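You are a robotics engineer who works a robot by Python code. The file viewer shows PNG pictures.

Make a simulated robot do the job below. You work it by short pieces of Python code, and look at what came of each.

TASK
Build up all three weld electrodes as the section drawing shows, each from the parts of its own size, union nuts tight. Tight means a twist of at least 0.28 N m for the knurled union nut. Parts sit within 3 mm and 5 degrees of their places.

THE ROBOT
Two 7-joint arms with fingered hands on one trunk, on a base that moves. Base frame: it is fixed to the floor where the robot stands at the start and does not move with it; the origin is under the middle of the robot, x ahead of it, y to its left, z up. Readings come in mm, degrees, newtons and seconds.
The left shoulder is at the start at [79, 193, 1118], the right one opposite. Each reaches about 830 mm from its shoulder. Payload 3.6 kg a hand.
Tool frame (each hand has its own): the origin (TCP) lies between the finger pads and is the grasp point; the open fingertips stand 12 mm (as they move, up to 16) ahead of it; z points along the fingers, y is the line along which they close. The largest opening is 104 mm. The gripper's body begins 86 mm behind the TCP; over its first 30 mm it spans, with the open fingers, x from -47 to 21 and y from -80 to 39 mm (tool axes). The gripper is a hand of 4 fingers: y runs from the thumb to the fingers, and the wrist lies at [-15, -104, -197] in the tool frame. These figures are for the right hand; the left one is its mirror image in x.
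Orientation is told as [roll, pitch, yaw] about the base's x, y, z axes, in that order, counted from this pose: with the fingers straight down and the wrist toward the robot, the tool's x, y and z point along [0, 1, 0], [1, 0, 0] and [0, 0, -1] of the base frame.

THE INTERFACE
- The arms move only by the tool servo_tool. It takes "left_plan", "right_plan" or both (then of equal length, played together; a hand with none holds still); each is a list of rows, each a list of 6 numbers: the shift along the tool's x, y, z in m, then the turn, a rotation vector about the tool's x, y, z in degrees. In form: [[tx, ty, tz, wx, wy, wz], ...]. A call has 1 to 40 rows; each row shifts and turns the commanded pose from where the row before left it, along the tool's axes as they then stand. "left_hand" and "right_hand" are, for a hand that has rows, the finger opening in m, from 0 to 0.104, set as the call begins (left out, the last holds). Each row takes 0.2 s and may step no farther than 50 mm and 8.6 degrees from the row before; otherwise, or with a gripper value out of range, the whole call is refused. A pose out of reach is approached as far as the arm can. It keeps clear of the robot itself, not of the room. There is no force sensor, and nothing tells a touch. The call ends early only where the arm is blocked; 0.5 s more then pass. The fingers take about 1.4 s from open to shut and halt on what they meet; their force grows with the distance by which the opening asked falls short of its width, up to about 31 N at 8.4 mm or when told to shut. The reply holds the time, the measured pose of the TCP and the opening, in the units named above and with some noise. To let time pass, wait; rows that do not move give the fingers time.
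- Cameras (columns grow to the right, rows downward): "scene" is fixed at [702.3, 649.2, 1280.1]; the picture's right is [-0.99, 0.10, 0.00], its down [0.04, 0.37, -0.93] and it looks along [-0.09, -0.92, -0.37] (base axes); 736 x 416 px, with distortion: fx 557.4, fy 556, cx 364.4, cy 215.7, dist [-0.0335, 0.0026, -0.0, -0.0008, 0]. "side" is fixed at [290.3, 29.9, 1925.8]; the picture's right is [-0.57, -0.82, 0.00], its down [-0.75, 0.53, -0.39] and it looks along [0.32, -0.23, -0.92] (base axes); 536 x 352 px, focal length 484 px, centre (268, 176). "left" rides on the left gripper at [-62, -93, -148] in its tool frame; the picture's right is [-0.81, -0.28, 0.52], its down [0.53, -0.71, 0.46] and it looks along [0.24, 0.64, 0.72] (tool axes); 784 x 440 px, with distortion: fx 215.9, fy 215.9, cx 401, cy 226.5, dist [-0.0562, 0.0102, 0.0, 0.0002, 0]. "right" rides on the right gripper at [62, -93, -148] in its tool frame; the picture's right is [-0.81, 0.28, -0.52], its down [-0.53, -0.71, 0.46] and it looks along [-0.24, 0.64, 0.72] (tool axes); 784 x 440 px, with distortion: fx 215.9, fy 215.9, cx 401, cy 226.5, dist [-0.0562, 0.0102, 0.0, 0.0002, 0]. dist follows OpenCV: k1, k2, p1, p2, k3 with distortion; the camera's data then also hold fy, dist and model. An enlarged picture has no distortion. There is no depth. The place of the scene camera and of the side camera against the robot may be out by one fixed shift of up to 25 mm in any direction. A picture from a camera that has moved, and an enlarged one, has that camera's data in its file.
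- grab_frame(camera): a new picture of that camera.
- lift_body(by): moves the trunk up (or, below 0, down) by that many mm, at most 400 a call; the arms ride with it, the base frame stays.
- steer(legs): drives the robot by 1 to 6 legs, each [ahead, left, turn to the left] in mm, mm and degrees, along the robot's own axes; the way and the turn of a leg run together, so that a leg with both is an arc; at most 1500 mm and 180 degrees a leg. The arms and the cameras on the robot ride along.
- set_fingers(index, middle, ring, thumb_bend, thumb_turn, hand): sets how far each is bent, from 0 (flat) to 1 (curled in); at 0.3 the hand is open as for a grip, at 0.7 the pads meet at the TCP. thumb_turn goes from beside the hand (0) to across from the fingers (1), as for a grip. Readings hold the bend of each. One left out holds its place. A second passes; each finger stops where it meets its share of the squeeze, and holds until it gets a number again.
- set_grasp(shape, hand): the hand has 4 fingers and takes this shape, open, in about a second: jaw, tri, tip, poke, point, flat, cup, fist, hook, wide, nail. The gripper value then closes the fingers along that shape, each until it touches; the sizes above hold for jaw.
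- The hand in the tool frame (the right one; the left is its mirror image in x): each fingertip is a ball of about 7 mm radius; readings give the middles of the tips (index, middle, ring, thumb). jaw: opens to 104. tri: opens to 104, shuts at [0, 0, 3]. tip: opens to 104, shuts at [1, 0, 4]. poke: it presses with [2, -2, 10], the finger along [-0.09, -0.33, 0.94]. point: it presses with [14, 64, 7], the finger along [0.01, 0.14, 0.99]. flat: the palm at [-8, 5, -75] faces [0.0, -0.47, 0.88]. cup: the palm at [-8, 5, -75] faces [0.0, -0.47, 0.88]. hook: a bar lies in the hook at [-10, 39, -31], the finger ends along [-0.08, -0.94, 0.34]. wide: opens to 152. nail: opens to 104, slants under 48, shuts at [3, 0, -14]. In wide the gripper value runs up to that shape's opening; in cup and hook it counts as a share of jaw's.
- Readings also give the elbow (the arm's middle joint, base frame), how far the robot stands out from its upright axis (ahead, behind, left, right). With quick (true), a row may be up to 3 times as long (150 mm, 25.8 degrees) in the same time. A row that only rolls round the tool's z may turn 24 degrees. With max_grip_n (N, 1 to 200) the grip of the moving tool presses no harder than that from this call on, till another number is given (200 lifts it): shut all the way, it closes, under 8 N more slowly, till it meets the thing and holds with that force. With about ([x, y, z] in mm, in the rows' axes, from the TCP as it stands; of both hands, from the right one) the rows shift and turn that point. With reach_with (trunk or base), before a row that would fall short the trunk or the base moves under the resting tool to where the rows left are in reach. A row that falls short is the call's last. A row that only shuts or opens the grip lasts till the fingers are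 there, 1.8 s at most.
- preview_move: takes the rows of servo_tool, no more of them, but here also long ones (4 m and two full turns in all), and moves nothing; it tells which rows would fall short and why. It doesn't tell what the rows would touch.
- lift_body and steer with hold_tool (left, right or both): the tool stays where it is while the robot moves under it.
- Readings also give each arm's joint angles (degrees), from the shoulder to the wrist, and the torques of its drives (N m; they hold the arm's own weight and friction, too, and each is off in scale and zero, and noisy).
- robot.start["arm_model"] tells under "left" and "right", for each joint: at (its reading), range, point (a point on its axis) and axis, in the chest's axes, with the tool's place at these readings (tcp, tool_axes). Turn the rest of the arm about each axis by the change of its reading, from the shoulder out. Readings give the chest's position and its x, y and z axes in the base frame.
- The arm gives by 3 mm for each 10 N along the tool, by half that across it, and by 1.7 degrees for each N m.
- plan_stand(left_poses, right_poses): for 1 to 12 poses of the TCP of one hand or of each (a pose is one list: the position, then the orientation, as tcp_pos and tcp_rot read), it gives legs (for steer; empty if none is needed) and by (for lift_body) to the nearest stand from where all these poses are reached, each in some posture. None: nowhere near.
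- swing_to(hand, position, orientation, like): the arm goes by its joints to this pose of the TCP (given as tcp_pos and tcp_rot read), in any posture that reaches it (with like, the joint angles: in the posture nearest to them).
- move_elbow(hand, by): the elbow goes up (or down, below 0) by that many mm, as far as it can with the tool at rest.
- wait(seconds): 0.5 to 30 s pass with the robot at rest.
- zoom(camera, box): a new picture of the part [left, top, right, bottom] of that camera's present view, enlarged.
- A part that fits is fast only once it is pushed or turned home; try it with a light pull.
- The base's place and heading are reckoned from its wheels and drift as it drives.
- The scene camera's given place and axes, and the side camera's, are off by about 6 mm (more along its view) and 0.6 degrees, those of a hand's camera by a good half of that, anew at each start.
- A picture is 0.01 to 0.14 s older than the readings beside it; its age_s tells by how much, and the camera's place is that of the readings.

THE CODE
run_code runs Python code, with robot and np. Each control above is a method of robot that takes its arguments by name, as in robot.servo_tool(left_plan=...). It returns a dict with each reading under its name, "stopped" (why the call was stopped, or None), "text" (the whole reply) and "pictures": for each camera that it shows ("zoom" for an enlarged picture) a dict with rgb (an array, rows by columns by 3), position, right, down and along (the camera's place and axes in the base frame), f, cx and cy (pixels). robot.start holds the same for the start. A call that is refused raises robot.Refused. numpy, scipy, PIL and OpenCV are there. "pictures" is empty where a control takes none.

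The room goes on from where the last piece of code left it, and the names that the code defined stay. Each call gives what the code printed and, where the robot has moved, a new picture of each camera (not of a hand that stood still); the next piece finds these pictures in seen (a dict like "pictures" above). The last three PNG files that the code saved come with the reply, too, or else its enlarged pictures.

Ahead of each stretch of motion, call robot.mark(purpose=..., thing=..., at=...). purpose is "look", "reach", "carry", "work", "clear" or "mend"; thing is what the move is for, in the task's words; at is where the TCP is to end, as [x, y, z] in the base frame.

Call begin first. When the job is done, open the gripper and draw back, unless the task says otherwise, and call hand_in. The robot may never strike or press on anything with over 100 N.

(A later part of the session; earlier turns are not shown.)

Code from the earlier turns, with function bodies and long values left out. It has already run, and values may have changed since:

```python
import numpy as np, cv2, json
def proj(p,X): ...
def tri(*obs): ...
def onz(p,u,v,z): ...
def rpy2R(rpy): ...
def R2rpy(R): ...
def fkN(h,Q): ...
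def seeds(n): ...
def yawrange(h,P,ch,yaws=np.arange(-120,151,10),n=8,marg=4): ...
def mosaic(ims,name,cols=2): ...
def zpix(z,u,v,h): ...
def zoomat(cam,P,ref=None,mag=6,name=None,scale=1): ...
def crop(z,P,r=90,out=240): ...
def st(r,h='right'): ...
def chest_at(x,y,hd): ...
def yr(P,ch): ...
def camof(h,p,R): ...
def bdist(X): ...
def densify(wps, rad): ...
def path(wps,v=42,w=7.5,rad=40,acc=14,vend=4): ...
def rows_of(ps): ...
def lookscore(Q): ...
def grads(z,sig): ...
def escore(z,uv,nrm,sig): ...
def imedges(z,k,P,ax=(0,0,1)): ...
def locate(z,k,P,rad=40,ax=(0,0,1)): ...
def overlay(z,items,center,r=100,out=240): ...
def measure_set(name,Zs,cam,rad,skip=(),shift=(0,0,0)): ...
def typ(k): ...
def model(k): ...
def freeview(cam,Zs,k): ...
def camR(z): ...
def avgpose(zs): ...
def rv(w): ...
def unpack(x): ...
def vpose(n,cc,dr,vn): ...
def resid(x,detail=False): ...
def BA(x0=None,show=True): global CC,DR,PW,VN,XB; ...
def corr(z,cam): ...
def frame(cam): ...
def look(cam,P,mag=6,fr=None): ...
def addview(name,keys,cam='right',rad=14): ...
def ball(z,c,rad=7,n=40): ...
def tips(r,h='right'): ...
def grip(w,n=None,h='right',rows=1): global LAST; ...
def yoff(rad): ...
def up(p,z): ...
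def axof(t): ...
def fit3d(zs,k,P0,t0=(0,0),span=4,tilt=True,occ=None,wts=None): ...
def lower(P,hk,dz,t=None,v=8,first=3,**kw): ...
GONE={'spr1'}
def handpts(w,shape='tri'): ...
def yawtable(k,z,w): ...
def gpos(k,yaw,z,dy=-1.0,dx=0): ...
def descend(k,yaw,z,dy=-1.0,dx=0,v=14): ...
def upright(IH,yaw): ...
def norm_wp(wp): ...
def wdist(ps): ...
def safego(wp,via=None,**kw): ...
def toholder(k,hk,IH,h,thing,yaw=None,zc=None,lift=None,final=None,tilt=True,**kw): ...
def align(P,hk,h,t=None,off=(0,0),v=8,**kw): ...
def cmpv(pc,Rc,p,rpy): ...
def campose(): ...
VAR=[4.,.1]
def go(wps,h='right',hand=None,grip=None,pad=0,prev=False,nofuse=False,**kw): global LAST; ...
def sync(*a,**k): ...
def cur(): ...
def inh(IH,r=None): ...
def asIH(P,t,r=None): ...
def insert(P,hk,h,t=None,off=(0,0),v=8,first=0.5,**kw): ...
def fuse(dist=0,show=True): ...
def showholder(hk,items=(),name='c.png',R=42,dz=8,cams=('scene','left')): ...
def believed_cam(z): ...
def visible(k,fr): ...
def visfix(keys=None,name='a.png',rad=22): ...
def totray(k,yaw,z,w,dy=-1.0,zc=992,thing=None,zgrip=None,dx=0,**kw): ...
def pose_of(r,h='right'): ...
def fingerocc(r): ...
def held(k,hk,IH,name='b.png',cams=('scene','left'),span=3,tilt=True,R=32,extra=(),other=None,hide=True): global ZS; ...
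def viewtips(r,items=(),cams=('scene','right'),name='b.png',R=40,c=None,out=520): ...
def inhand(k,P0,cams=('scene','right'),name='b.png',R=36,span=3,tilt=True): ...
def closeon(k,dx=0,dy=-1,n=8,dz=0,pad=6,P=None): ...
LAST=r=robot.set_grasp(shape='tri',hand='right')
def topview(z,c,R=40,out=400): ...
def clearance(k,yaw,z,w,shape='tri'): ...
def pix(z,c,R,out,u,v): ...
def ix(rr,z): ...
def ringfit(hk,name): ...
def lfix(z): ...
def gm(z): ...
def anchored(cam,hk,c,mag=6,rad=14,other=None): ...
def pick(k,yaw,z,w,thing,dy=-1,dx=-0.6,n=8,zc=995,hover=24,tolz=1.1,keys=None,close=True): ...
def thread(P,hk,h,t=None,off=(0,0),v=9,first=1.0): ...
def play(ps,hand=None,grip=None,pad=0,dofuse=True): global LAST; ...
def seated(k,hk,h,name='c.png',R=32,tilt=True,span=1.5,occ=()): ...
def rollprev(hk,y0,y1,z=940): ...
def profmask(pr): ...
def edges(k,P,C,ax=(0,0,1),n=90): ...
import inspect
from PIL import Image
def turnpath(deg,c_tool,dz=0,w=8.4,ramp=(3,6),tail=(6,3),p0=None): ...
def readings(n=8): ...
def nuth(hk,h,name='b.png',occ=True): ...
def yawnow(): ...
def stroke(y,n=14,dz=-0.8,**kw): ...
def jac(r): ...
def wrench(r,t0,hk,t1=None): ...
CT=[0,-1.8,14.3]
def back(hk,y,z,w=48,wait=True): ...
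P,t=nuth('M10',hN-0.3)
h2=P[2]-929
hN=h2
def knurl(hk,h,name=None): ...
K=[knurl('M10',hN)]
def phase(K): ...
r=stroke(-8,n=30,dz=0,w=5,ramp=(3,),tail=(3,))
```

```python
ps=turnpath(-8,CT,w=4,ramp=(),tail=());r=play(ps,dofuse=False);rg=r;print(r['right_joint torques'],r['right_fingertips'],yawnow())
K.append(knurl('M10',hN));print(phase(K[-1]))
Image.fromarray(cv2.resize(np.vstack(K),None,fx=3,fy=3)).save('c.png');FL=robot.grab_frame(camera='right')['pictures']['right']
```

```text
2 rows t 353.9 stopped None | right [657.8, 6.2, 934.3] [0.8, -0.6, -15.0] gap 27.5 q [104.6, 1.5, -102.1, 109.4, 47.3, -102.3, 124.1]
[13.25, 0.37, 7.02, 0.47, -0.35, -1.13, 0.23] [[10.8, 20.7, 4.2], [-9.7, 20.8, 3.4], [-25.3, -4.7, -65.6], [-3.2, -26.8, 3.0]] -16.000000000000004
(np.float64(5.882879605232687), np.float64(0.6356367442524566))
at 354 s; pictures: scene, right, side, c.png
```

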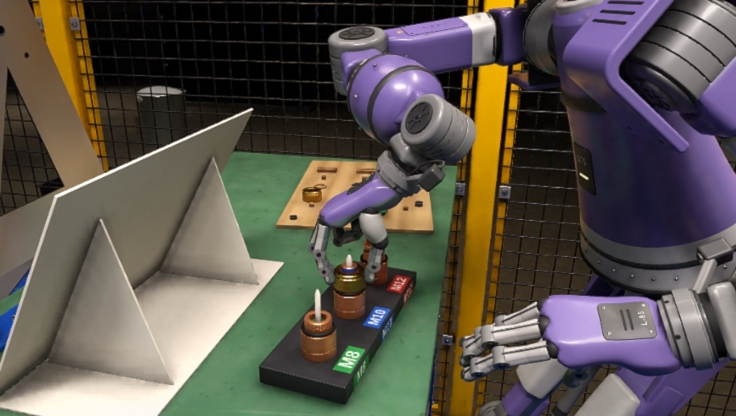

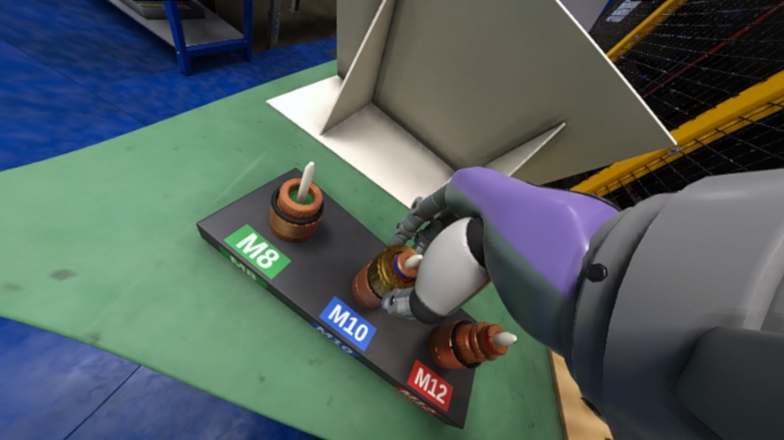

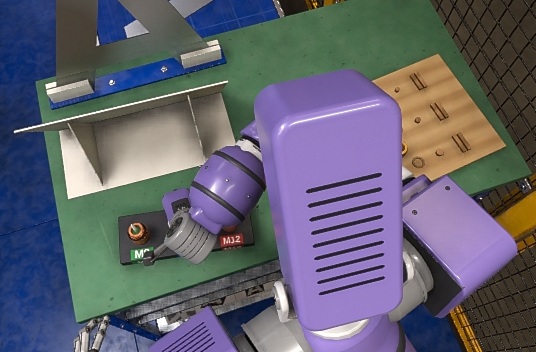

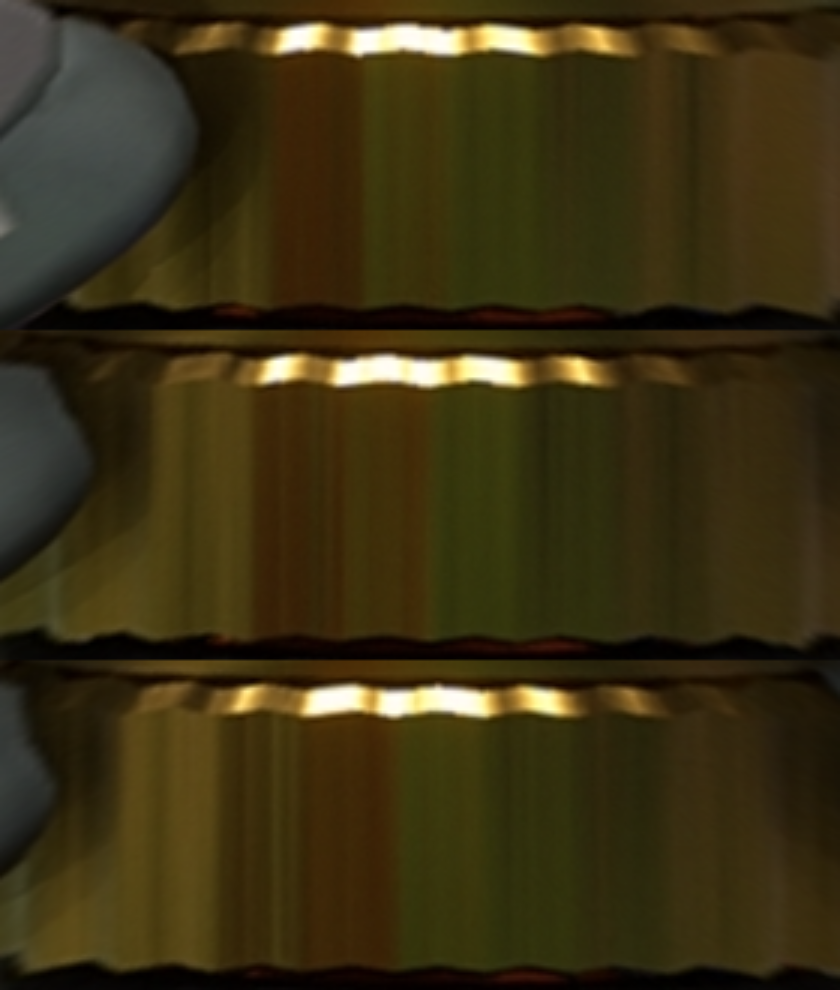

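```python
ph=phase(K[-1])[0]
for i in range(2):
    ps=turnpath(-9,CT,w=4.5,ramp=(),tail=());r=play(ps,dofuse=False);rg=r;print(r['right_joint torques'],r['right_fingertips'],round(yawnow(),1),R2rpy(campose()[1]))
    K.append(knurl('M10',hN));p2=phase(K[-1])[0];d=(ph-p2+3)%15-3;ph=p2;print('nut turned',round(d,1))
    if d<2: break
Image.fromarray(cv2.resize(np.vstack(K[-3:]),None,fx=3,fy=3)).save('c.png');FL=robot.grab_frame(camera='right')['pictures']['right']
```

```text
2 rows t 354.7 stopped None | right [658.0, 6.3, 934.1] [0.8, -0.7, -23.9] gap 27.2 q [104.9, -1.4, -102.3, 105.7, 51.3, -105.6, 131.4]
[13.21, 0.22, 6.68, 0.42, -0.13, -0.68, 0.28] [[10.3, 20.8, 3.6], [-9.7, 20.8, 3.4], [-25.3, -4.7, -65.6], [-4.8, -27.0, 3.3]] -25.0 [  0.7  -0.7 -23.9]
nut turned 6.1
2 rows t 355.4 stopped None | right [657.4, 4.3, 935.2] [0.6, -0.6, -32.4] gap 26.8 q [100.9, -3.2, -98.6, 101.8, 51.2, -112.3, 135.2]
[12.67, -1.37, 7.57, 0.42, -0.61, -0.27, 0.54] [[10.3, 20.8, 3.6], [-7.9, 21.9, 4.0], [-25.3, -4.7, -65.6], [-4.8, -27.0, 3.3]] -34.0 [  0.5  -0.6 -32.5]
nut turned 5.6
at 355 s; pictures: scene, right, side, c.png
```

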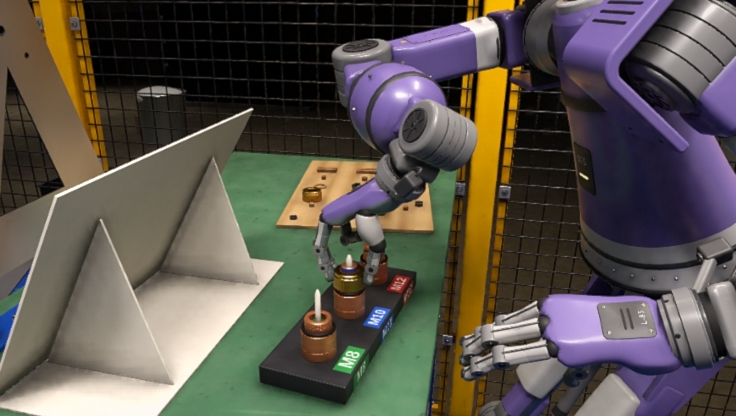

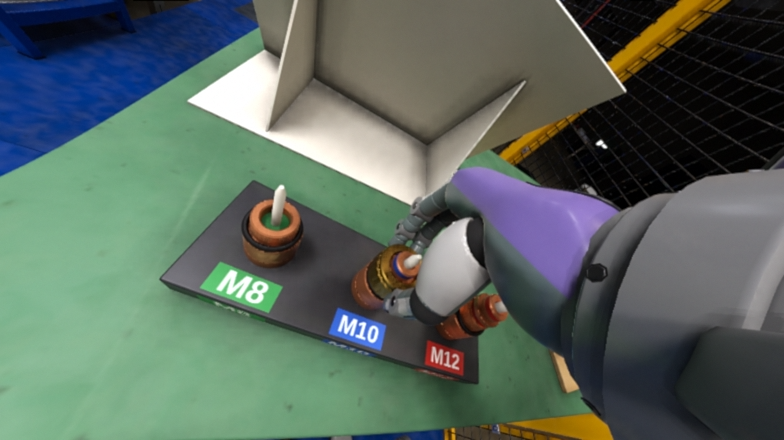

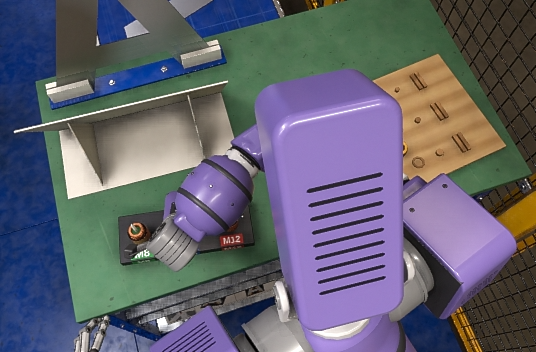

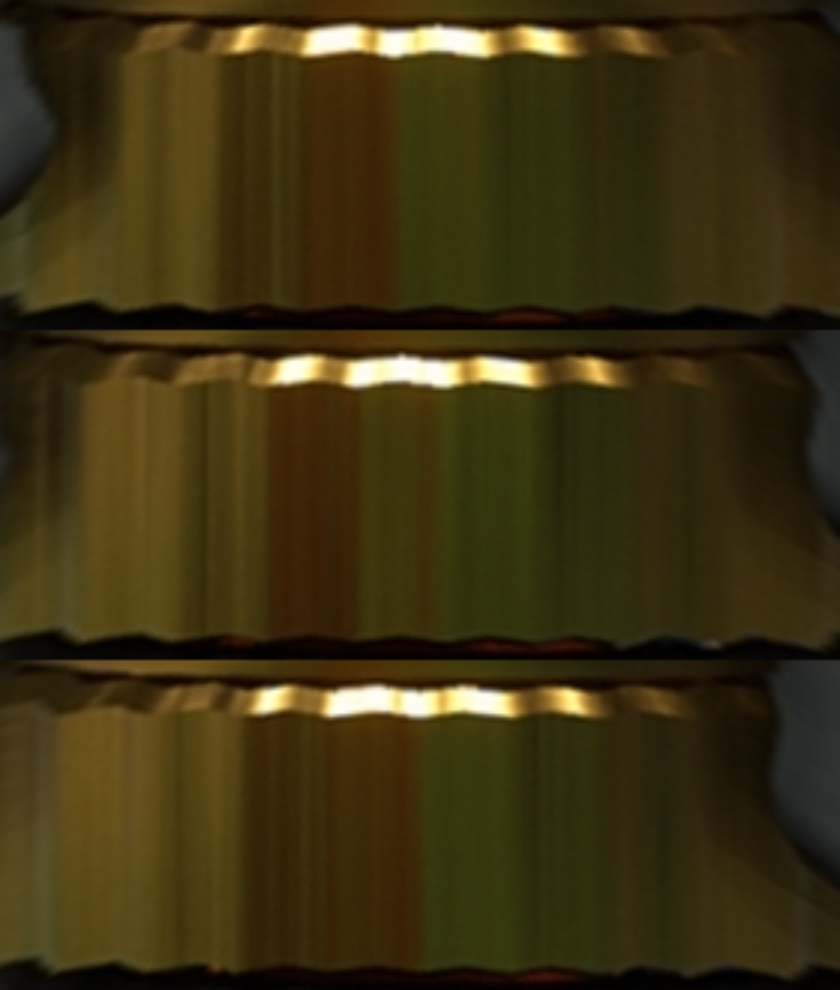

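```python
robot.mark(purpose='clear',thing='union nut M10',at=[657,4,985])
r=grip(48);print(r['right_joint torques'],R2rpy(campose()[1]));W=wrench(rg,r['right_joint torques'],'M10')
K.append(knurl('M10',hN));print('phase before',ph,'after',phase(K[-1]))
fuse(50);P,t=nuth('M10',hN)
```

```text
t 356.8 stopped None | right [657.2, 4.9, 934.6] [0.6, -0.6, -34.0] gap 48.2 q [100.6, -3.5, -98.3, 101.1, 51.4, -113.1, 136.1]
   tips [[9.1, 30.8, 3.8], [-9.3, 31.3, 3.5], [-24.7, -6.7, -56.6], [-0.4, -32.1, 3.0]] [0.51, 0.51, 0.96, 0.52, 1.0] None
[12.95, -1.29, 6.63, 1.29, -0.5, -0.38, -0.04] [  0.7  -0.6 -34.1]
   F [1.2, 3.4, 0.2] M ['-0.28', '0.25', '-0.86'] sd Mz 0.14 res ['-0.44', '0.07', '0.17', '0.00', '-0.03', '-0.03', '-0.01']
phase before -5.842615130114583 after (np.float64(-5.225700211904352), np.float64(0.6218224790108121))
   read-cmd [ 0.7 -0.4 -0.7] cam-cmd [-0.3 -1.3  0.3] rot [-0.37, -0.05, -0.06]
nut on M10 [0.23, -0.21, -8.56] tilt [-0.4  0.2] 0.14 ([0.0, 0.1], 0.96)
at 357 s; pictures: scene, right, side, b.png
```

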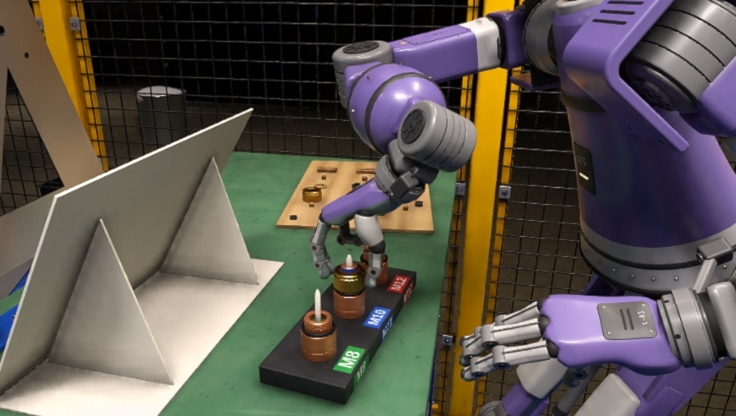

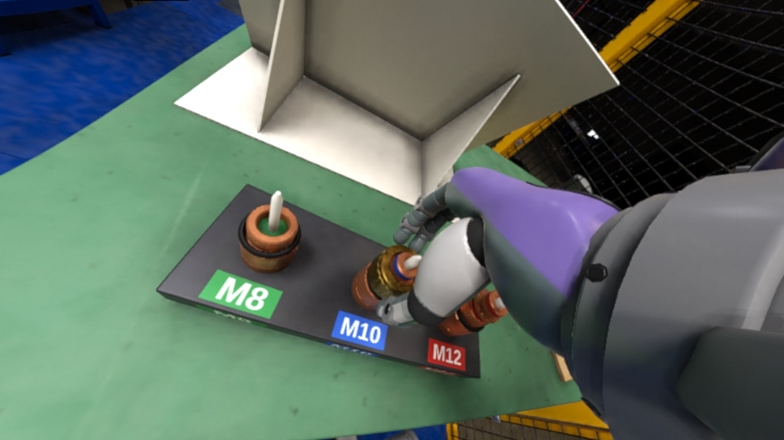

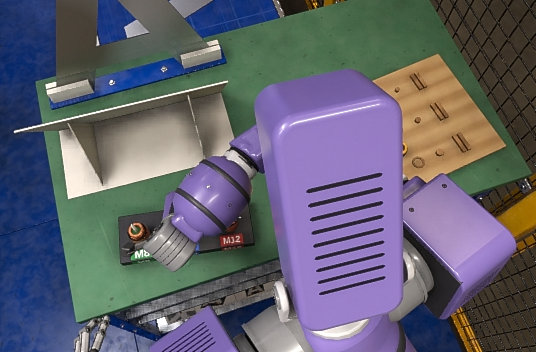

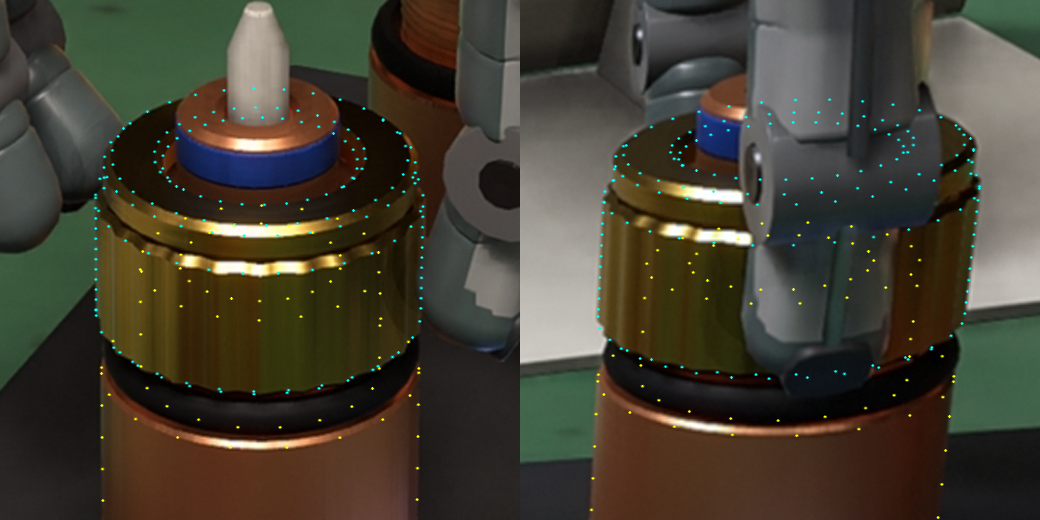

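```python
print(GONE)
yawtable('bushG',873,40);yawtable('capG',876,34);yawtable('nutA',875.5,54);yawtable('nutC',875.5,54)
```

```text
{'spr1', 'capR', 'spr2', 'pinR', 'or3', 'bushB', 'pinG', 'or2', 'nutB', 'or1', 'capB', 'bushR', 'spr3', 'pinB'}
bushG [(-70, 11, 'peg1', 256), (-50, 10, 'peg1', 238), (-30, 9, 'peg1', 234), (-10, 13, 'peg1', 243), (10, 13, 'peg2', 265), (30, 12, 'peg2', 294), (50, 20, 'peg2', 325), (70, 31, 'peg2', 355), (90, 28, 'peg1', 380)]
capG [(-70, 36, 'peg0', 337), (-50, 36, 'hex8', 313), (-30, 29, 'hex8', 301), (-10, 28, 'hex8', 305), (10, 27, 'hex8', 322), (30, 31, 'hex8', 349), (50, 31, 'peg1', 382), (70, 36, 'peg1', 415), (90, 42, 'peg0', 445)]
nutA [(-70, 1, 'peg0', 393), (-50, 12, 'peg0', 377), (-30, 24, 'peg0', 375), (-10, 34, 'peg0', 387), (10, 26, 'peg0', 412), (30, 14, 'peg0', 443), (50, 2, 'peg0', 478), (70, -6, 'peg0', 510), (90, -3, 'peg0', 538)]
nutC [(-70, 5, 'peg7', 280), (-50, 4, 'peg7', 277), (-30, 4, 'peg7', 288), (-10, 6, 'peg7', 312), (10, 4, 'peg8', 343), (30, 3, 'peg8', 375), (50, 8, 'peg8', 406), (70, 18, 'peg8', 432), (90, 21, 'peg7', 451)]
at 357 s; pictures: none, as the robot has not moved
```

```python
GONE.update(['M8','M10','M12'])
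IH=pick('bushG',50,873,44,'green bush',keys=['bushG','capG','nutA','nutC'])
print(IH)
```

```text
19 rows t 361.1 stopped None | right [560.2, -399.1, 896.7] [-0.2, -0.2, 50.1] gap 44.7 q [106.5, 103.5, -114.1, 128.7, 94.7, -32.9, -37.2]
   read-cmd [ 1.5 -0.7 -0.3] cam-cmd [ 1.2 -2.1  1.2] rot [0.0, -0.34, 0.05]
   visfix [-0.7 -1.  -1. ] [('bushG', 0.2), ('nutA', 0.1)]
4 rows t 362.4 stopped None | right [558.5, -396.7, 873.2] [0.3, 0.0, 50.1] gap 44.7 q [104.1, 100.4, -116.8, 126.8, 92.4, -28.2, -36.2]
   read-cmd [-0.2  1.7  0.6] cam-cmd [-0.3  2.3  2. ] rot [0.13, 0.16, 0.07]
   visfix [-0.1  1.1  0.2] [('bushG', 0.2)]
in tool [-1.8 -2.2 13. ] dz 0.1
t 363.9 stopped None | right [558.5, -396.7, 873.3] [0.3, 0.0, 50.1] gap 25.6 q [104.1, 100.4, -116.8, 126.8, 92.4, -28.2, -36.2]
   tips [[8.9, 16.6, 2.3], [-9.3, 16.8, 2.5], [-25.3, -6.6, -56.0], [-0.2, -22.1, 2.7]] [0.63, 0.62, 0.95, 0.59, 1.0] None
bushG moved [ 0.4 -0.4  0.3] tilt [-0.6  1.7] score 0.132 in tool [-2.5 -2.3 12.6]
(array([-2.5, -2.3, 12.6]), array([ 0.,  0., -1.]))
at 364 s; pictures: scene, right, side, b.png
```

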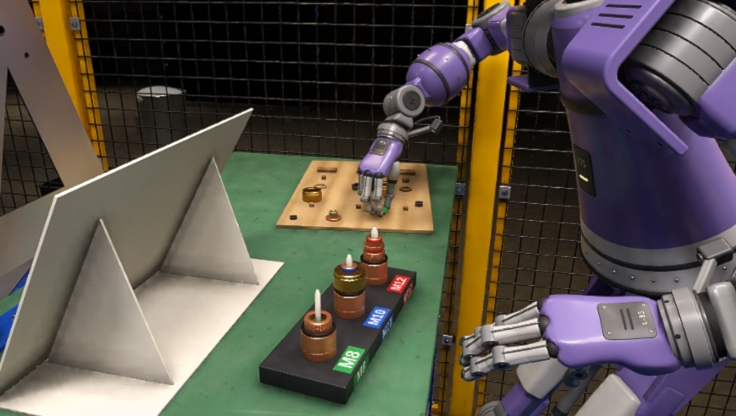

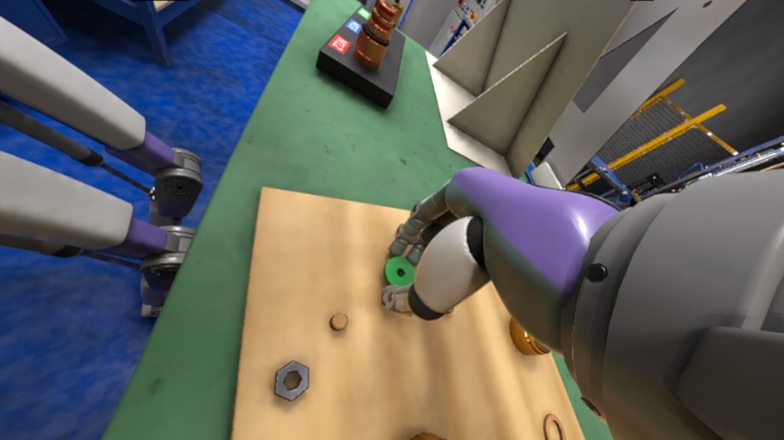

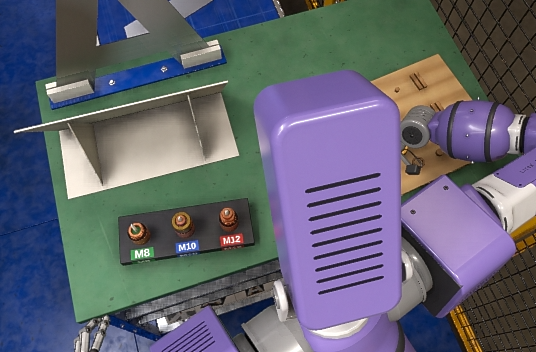

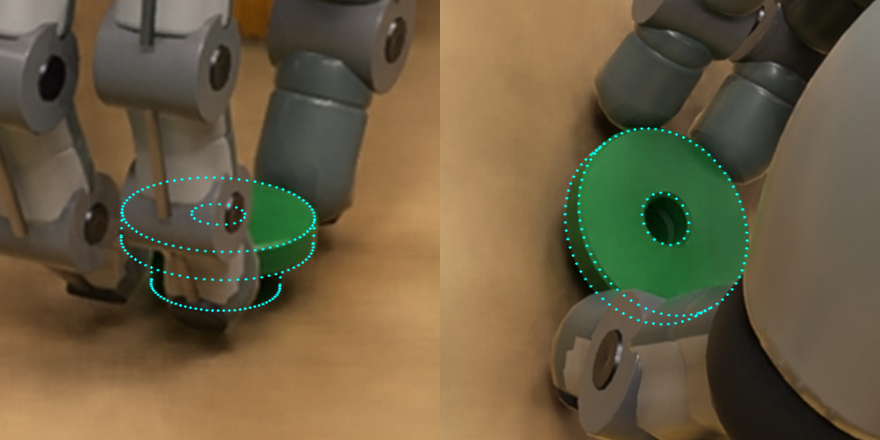

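```python
IH=(np.array([-1.5,-2.3,12.6]),np.array([0,0,-1.]))
r=toholder('bushG','M8',IH,43,'green bush',yaw=25,zc=1002,lift=925,final=-3,tilt=False)
P,t=held('bushG','M8',IH,span=4,extra=[('pinG',PW['M8']+[0,0,-14])])
```

```text
18 rows t 368.0 stopped None | right [700.0, 100.9, 983.6] [0.0, 0.4, 24.8] gap 0.1 q [110.7, -1.6, -97.3, 95.4, 51.5, -74.1, 79.9]
   read-cmd [-0.7  3.4 -1. ] cam-cmd [-2.3  2.5 -2.1] rot [-0.19, 0.32, -0.17]
bushG rel holder [-1.97, 5.43, 41.16] tilt [-0.5 -1.3] score 0.048 in tool [ 1.3 -1.6 13.1] ['', ([-0.7, 0.0], 0.97)]
at 368 s; pictures: scene, right, side, b.png
```

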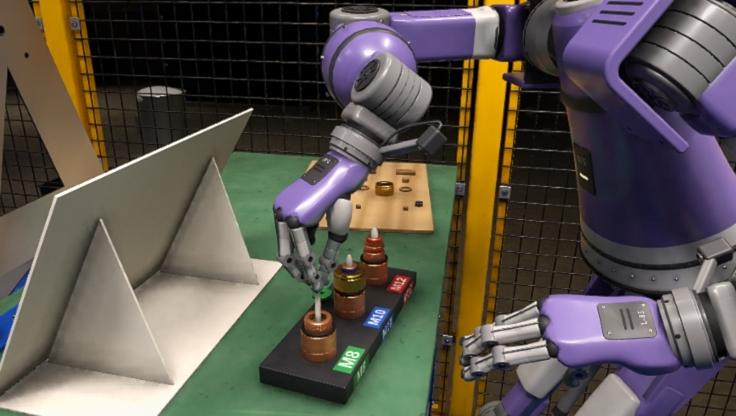

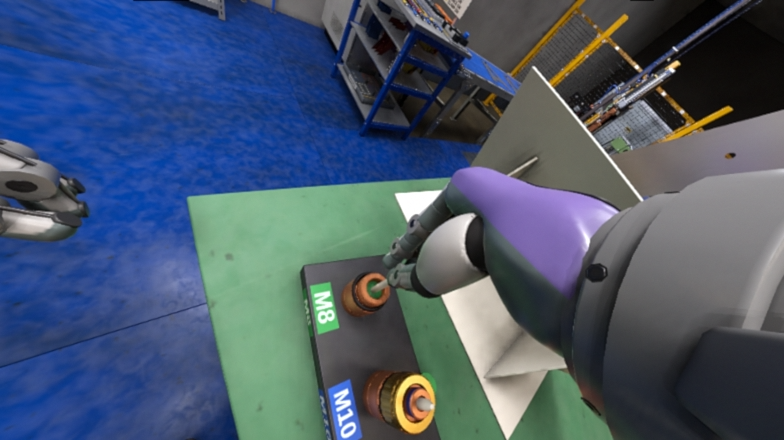

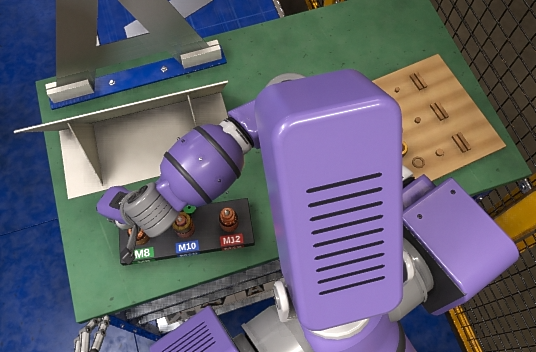

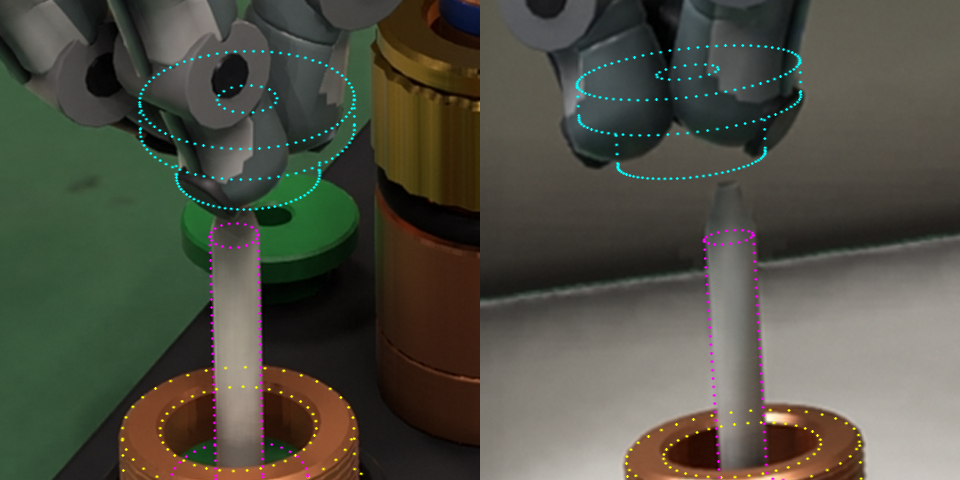

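```python
fs=corr(seen['scene'],'scene') if False else None
zs=look('scene',np.array([692,-10,885]),6);zd=look('side',np.array([692,-10,885]),6);zr=believed_cam(zoomat('right',np.array([692,-10,885]),frame('right'),4));zl=anchored('left','M10',np.array([692,-10,885]),4)
mosaic([cv2.resize(z['rgb'],(736,440)) for z in(zs,zd,zr,zl)],'b.png',2)
print([z['rgb'].shape for z in (zs,zd,zr,zl)])
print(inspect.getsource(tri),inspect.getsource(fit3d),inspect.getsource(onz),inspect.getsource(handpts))
```

```text
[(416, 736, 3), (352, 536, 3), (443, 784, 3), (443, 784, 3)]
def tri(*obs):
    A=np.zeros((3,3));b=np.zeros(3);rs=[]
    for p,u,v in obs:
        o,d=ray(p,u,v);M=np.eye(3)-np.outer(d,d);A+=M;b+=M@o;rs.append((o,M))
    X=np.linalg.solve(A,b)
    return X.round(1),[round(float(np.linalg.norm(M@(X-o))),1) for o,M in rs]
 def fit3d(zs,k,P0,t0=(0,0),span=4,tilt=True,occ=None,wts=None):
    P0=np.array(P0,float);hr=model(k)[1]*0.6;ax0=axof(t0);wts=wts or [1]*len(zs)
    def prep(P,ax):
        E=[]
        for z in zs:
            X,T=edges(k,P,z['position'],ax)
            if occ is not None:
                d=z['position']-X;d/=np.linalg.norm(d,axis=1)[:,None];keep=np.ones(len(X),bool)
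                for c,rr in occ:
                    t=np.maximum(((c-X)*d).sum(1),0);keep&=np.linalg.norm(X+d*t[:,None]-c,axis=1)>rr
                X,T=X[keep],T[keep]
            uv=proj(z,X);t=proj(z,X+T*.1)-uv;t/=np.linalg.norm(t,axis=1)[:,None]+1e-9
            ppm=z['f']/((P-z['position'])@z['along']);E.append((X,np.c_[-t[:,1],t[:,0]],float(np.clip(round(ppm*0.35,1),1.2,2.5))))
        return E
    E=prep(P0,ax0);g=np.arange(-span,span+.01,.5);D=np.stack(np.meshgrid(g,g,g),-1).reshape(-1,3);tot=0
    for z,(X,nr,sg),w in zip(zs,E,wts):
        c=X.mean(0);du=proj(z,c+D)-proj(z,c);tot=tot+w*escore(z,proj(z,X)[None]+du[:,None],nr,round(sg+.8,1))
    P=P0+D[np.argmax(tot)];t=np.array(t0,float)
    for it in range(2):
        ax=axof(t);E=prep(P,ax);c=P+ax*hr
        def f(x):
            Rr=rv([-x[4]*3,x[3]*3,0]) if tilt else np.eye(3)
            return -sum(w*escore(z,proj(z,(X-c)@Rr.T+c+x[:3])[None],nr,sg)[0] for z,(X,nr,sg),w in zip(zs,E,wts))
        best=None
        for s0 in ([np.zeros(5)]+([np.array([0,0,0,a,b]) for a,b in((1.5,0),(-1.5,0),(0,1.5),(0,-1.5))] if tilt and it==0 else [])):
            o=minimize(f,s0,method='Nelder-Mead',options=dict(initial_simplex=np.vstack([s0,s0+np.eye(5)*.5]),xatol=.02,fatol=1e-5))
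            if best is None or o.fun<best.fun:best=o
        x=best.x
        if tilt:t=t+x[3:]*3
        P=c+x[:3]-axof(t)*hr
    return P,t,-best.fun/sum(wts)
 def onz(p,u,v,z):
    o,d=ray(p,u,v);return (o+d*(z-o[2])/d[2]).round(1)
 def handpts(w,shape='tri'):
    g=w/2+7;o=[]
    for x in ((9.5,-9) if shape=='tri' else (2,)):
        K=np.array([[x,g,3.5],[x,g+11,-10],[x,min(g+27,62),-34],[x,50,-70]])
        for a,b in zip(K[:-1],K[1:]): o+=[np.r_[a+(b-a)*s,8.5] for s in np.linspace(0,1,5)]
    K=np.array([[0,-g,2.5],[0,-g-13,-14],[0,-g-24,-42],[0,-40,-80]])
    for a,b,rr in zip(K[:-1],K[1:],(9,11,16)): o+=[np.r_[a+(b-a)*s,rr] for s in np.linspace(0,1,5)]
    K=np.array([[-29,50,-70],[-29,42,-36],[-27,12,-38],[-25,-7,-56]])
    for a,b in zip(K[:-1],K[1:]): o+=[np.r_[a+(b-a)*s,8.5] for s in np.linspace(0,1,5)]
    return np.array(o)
at 368 s; pictures: b.png
```

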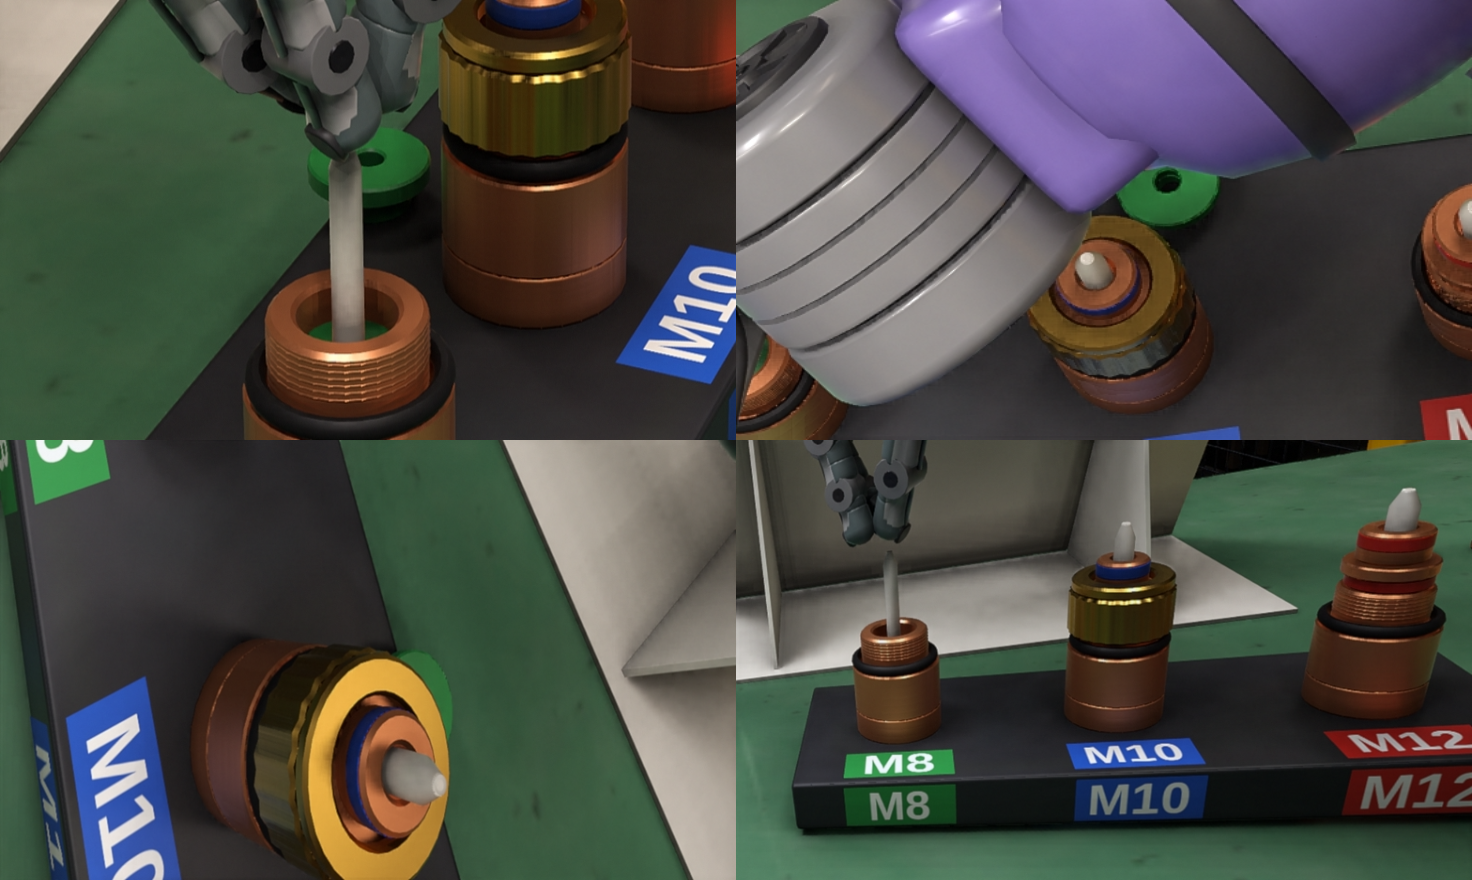

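```python
X,res=tri((zs,371,149.4),(zd,314.6,144));print(X,res)
zs=anchored('scene','M10',X,6)
P0=X-[0,0,11.8]
Pb,tb,s=fit3d([zs,zd],'bushG',P0,span=2,tilt=True,occ=fingerocc(LAST));print(Pb,tb,s)
Pb2,tb2,s=fit3d([zs,zd],'bushG',P0,span=2,tilt=False,occ=fingerocc(LAST));print(Pb2,s)
ims=[]
for z in (zs,zd,zr):
    c=Pb2+[0,0,8];ims.append(overlay(z,[(imedges(z,'bushG',Pb2)[0][::2],(0,255,255)),(imedges(z,'M10',PW['M10'])[0][::2],(255,255,0)),(imedges(z,'nutB',PW['M10']+[0,0,-8.5])[0][::2],(255,0,255))],proj(z,c),45*z['f']/((c-z['position'])@z['along']),500))
mosaic(ims,'b.png',3)
d=Pb2-PW['M10'];print(d,np.hypot(*d[:2]),np.degrees(np.arctan2(d[1],d[0])))
```

```text
[691.3 -29.  891. ] [0.3, 0.3]
[691.7 -28.7 879.2] [-0.4  0.6] 0.11596101997899667
[691.7 -28.6 879.2] 0.11549903169282941
[ 36.4 -33.9 -49.8] 49.703431077841174 -43.00063031035627
at 368 s; pictures: b.png
```

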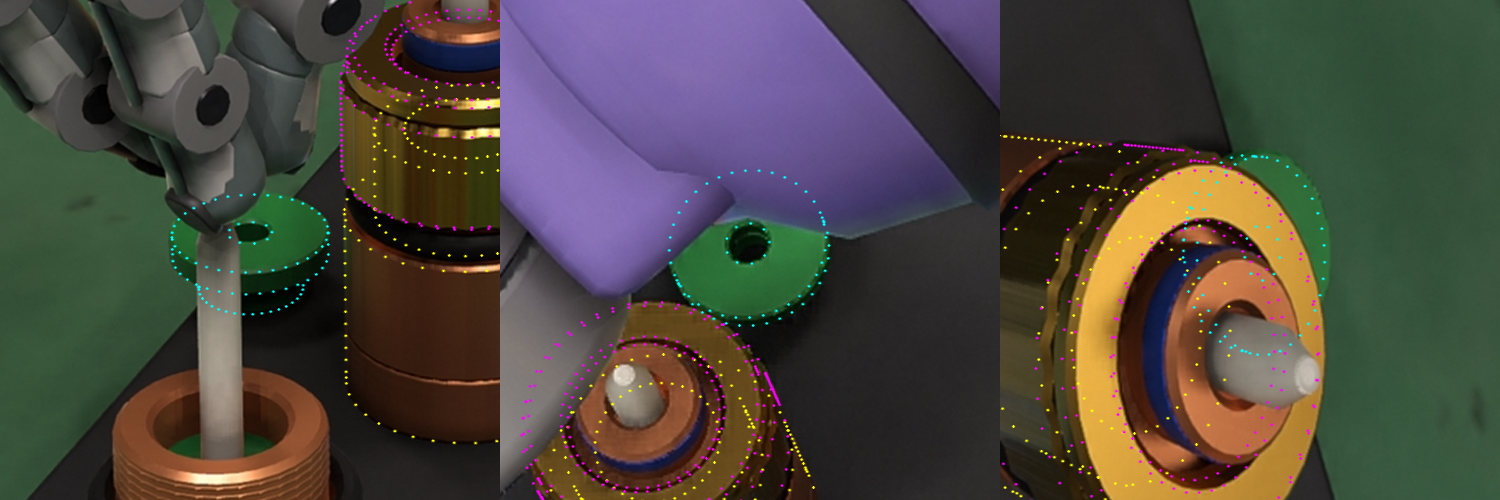

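```python
PW['bushG']=Pb2.copy();GONE.discard('bushG')
fd=corr(frame('side'),'side') if 'corr' in globals() else None
for uv in [(67,197),(240,155),(103,185),(205,160),(120,217),(246,199),(254,245),(121,264)]:
    print(uv,onz(fd,*uv,861 if uv[1]<198 else 879))
def clear2(P,yaw,w,shape='tri'):
    Hh=handpts(w,shape);X=P+Hh[:,:3]@rpy2R([0,0,yaw]).T;o=[]
    for hk in('M8','M10','M12'):
        rr=np.linalg.norm(X[:,:2]-PW[hk][:2],axis=1)
        d=np.min([np.hypot(np.maximum(rr-a,0),np.maximum(X[:,2]-929-b,0)) for a,b in((21.5,16),(12,22),(5,36))],axis=0)-Hh[:,3];o.append(round(d.min()))
    return o
for y in (27,37,47,57,67): print(y,clear2(up(Pb2,891.3),y,40))
```

```text
(67, 197) [890.2 197.4 861. ]
(240, 155) [ 747.3 -200.2  861. ]
(103, 185) [868.9 113.5 861. ]
(205, 160) [ 785.2 -122.1  861. ]
(120, 217) [766.3 117.7 879. ]
(246, 199) [ 637.1 -143.8  879. ]
(254, 245) [535.6 -96.5 879. ]
(121, 264) [668.6 168.  879. ]
27 [68, 17, 10]
37 [59, 22, 9]
47 [51, 18, 12]
57 [45, 14, 17]
67 [40, 9, 24]
at 368 s; pictures: none, as the robot has not moved
```

```python
g=gpos('bushG',52,912,dy=-2,dx=-0.3)
robot.mark(purpose='mend',thing='green bush',at=up(g,891).round().tolist())
p0=cur()[0]
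r=safego([(up(p0,994)+[2,-15,0],28),(up(g,992)+[3,0,0],52),(g,52)],hand=38,rad=[8,18],v=32)
VAR[0]=2;visfix(['bushG'],rad=30)
viewtips(r,[('bushG',PW['bushG'])],R=40,c=PW['bushG']+[0,0,18]);print(cur()[0],g)
```

```text
9 rows t 370.3 stopped None | right [694.3, -29.3, 912.8] [-0.2, 0.1, 52.2] gap 37.3 q [104.4, 26.9, -103.7, 111.0, 49.9, -48.2, 47.5]
   read-cmd [ 1.7 -2.5  0.8] cam-cmd [ 0.6 -3.5  0.4] rot [-0.22, -0.1, 0.2]
   visfix [-0.2 -0.4 -0.2] [('bushG', 0.0)]
[693.3 -29.3 912.2] [692.6 -26.8 912. ]
at 370 s; pictures: scene, right, side, a.png, b.png
```

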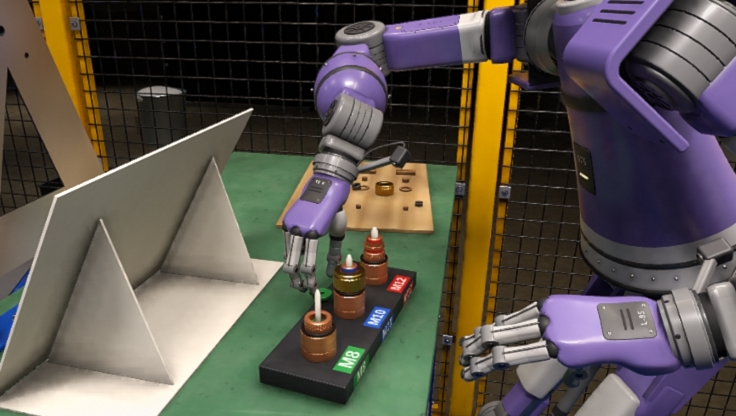

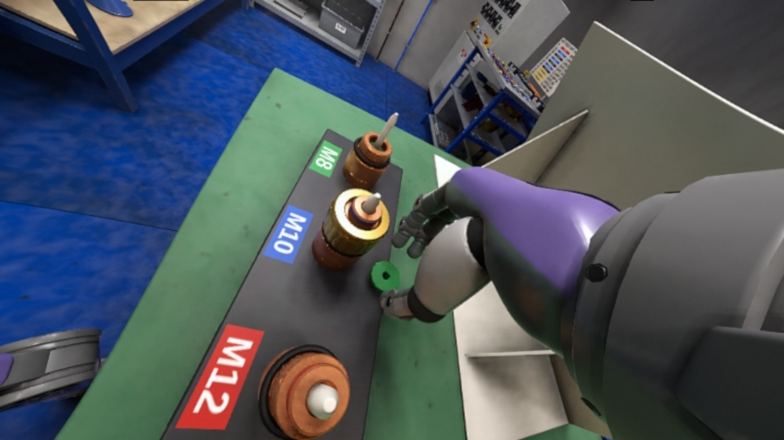

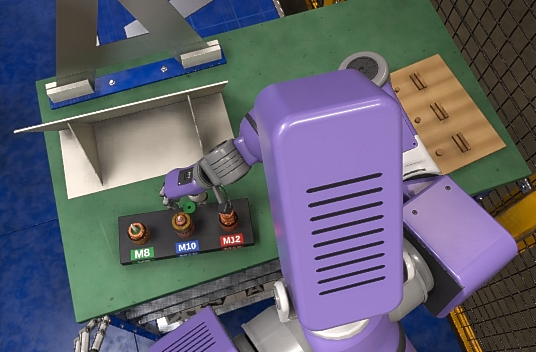

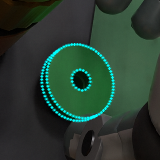

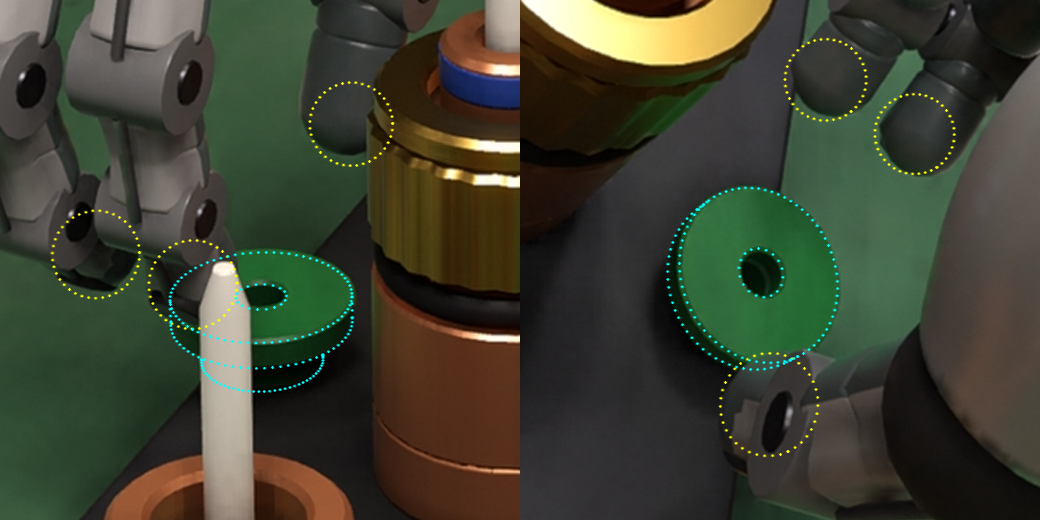

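```python
r=descend('bushG',52,890.9,dy=-2,dx=-0.2,v=10)
visfix(['bushG'],name=None);e=cur()[1].T@(PW['bushG']-cur()[0]);print('in tool',e.round(1),r['right_fingertips'])
viewtips(r,[('bushG',PW['bushG'])],R=40,c=PW['bushG']+[0,0,10])
```

```text
4 rows t 371.5 stopped None | right [694.3, -26.3, 890.7] [-0.2, 0.0, 52.2] gap 37.3 q [102.5, 25.7, -105.2, 109.0, 46.8, -46.6, 48.7]
   read-cmd [ 1.6  0.6 -0.2] cam-cmd [ 0.9 -0.   0.7] rot [-0.14, -0.17, 0.12]
   visfix [ 0.1 -0.2  0. ] [('bushG', 0.0)]
in tool [ 0.2 -2.2 11.9] [[8.8, 25.9, 4.6], [-9.0, 26.3, 4.8], [-24.8, -6.9, -55.0], [0.7, -26.3, 3.2]]
at 372 s; pictures: scene, right, side, b.png
```

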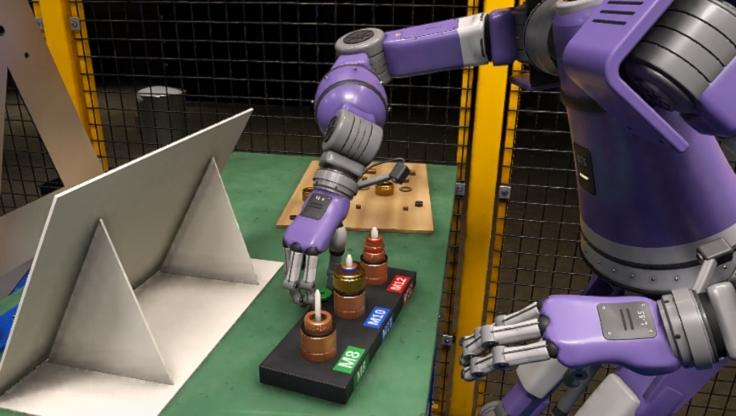

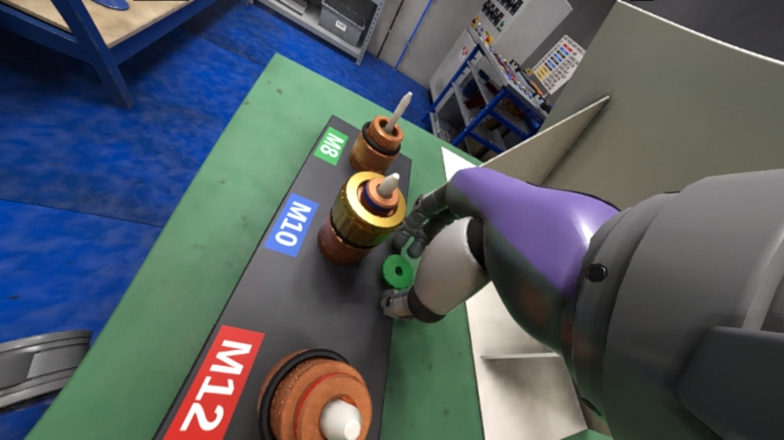

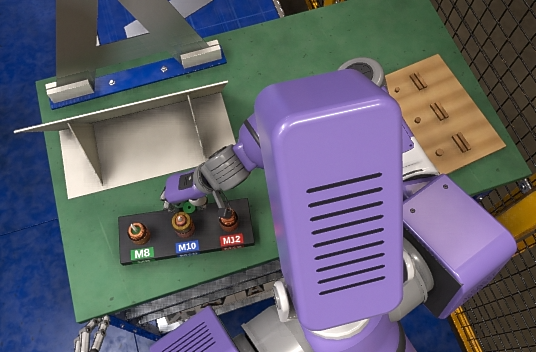

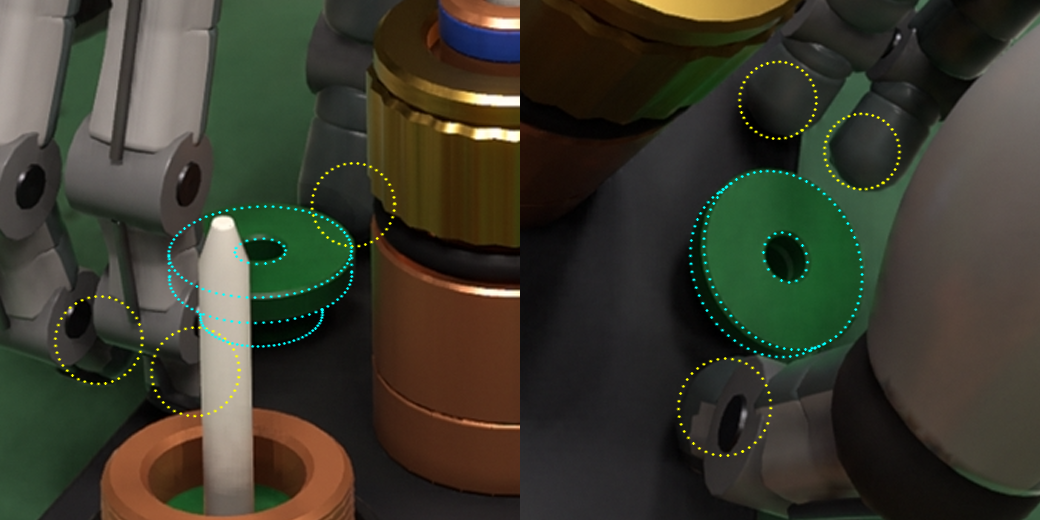

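```python
r=grip(0,8);IH=inhand('bushG',PW['bushG'],R=30);print(IH)
```

```text
t 372.8 stopped None | right [694.2, -26.4, 891.1] [-0.2, 0.1, 52.2] gap 24.5 q [102.5, 25.7, -105.2, 109.0, 46.8, -46.7, 48.6]
   tips [[9.6, 18.5, 4.7], [-8.5, 19.0, 3.0], [-25.2, -7.1, -58.1], [-0.1, -18.0, 3.4]] [0.61, 0.61, 0.97, 0.61, 1.0] None
bushG moved [2.2 2.  0.3] tilt [-1.   1.7] score 0.139 in tool [-0.3  0.6 11.5]
(array([-0.3,  0.6, 11.5]), array([ 0.,  0., -1.]))
at 373 s; pictures: scene, right, side, b.png
```

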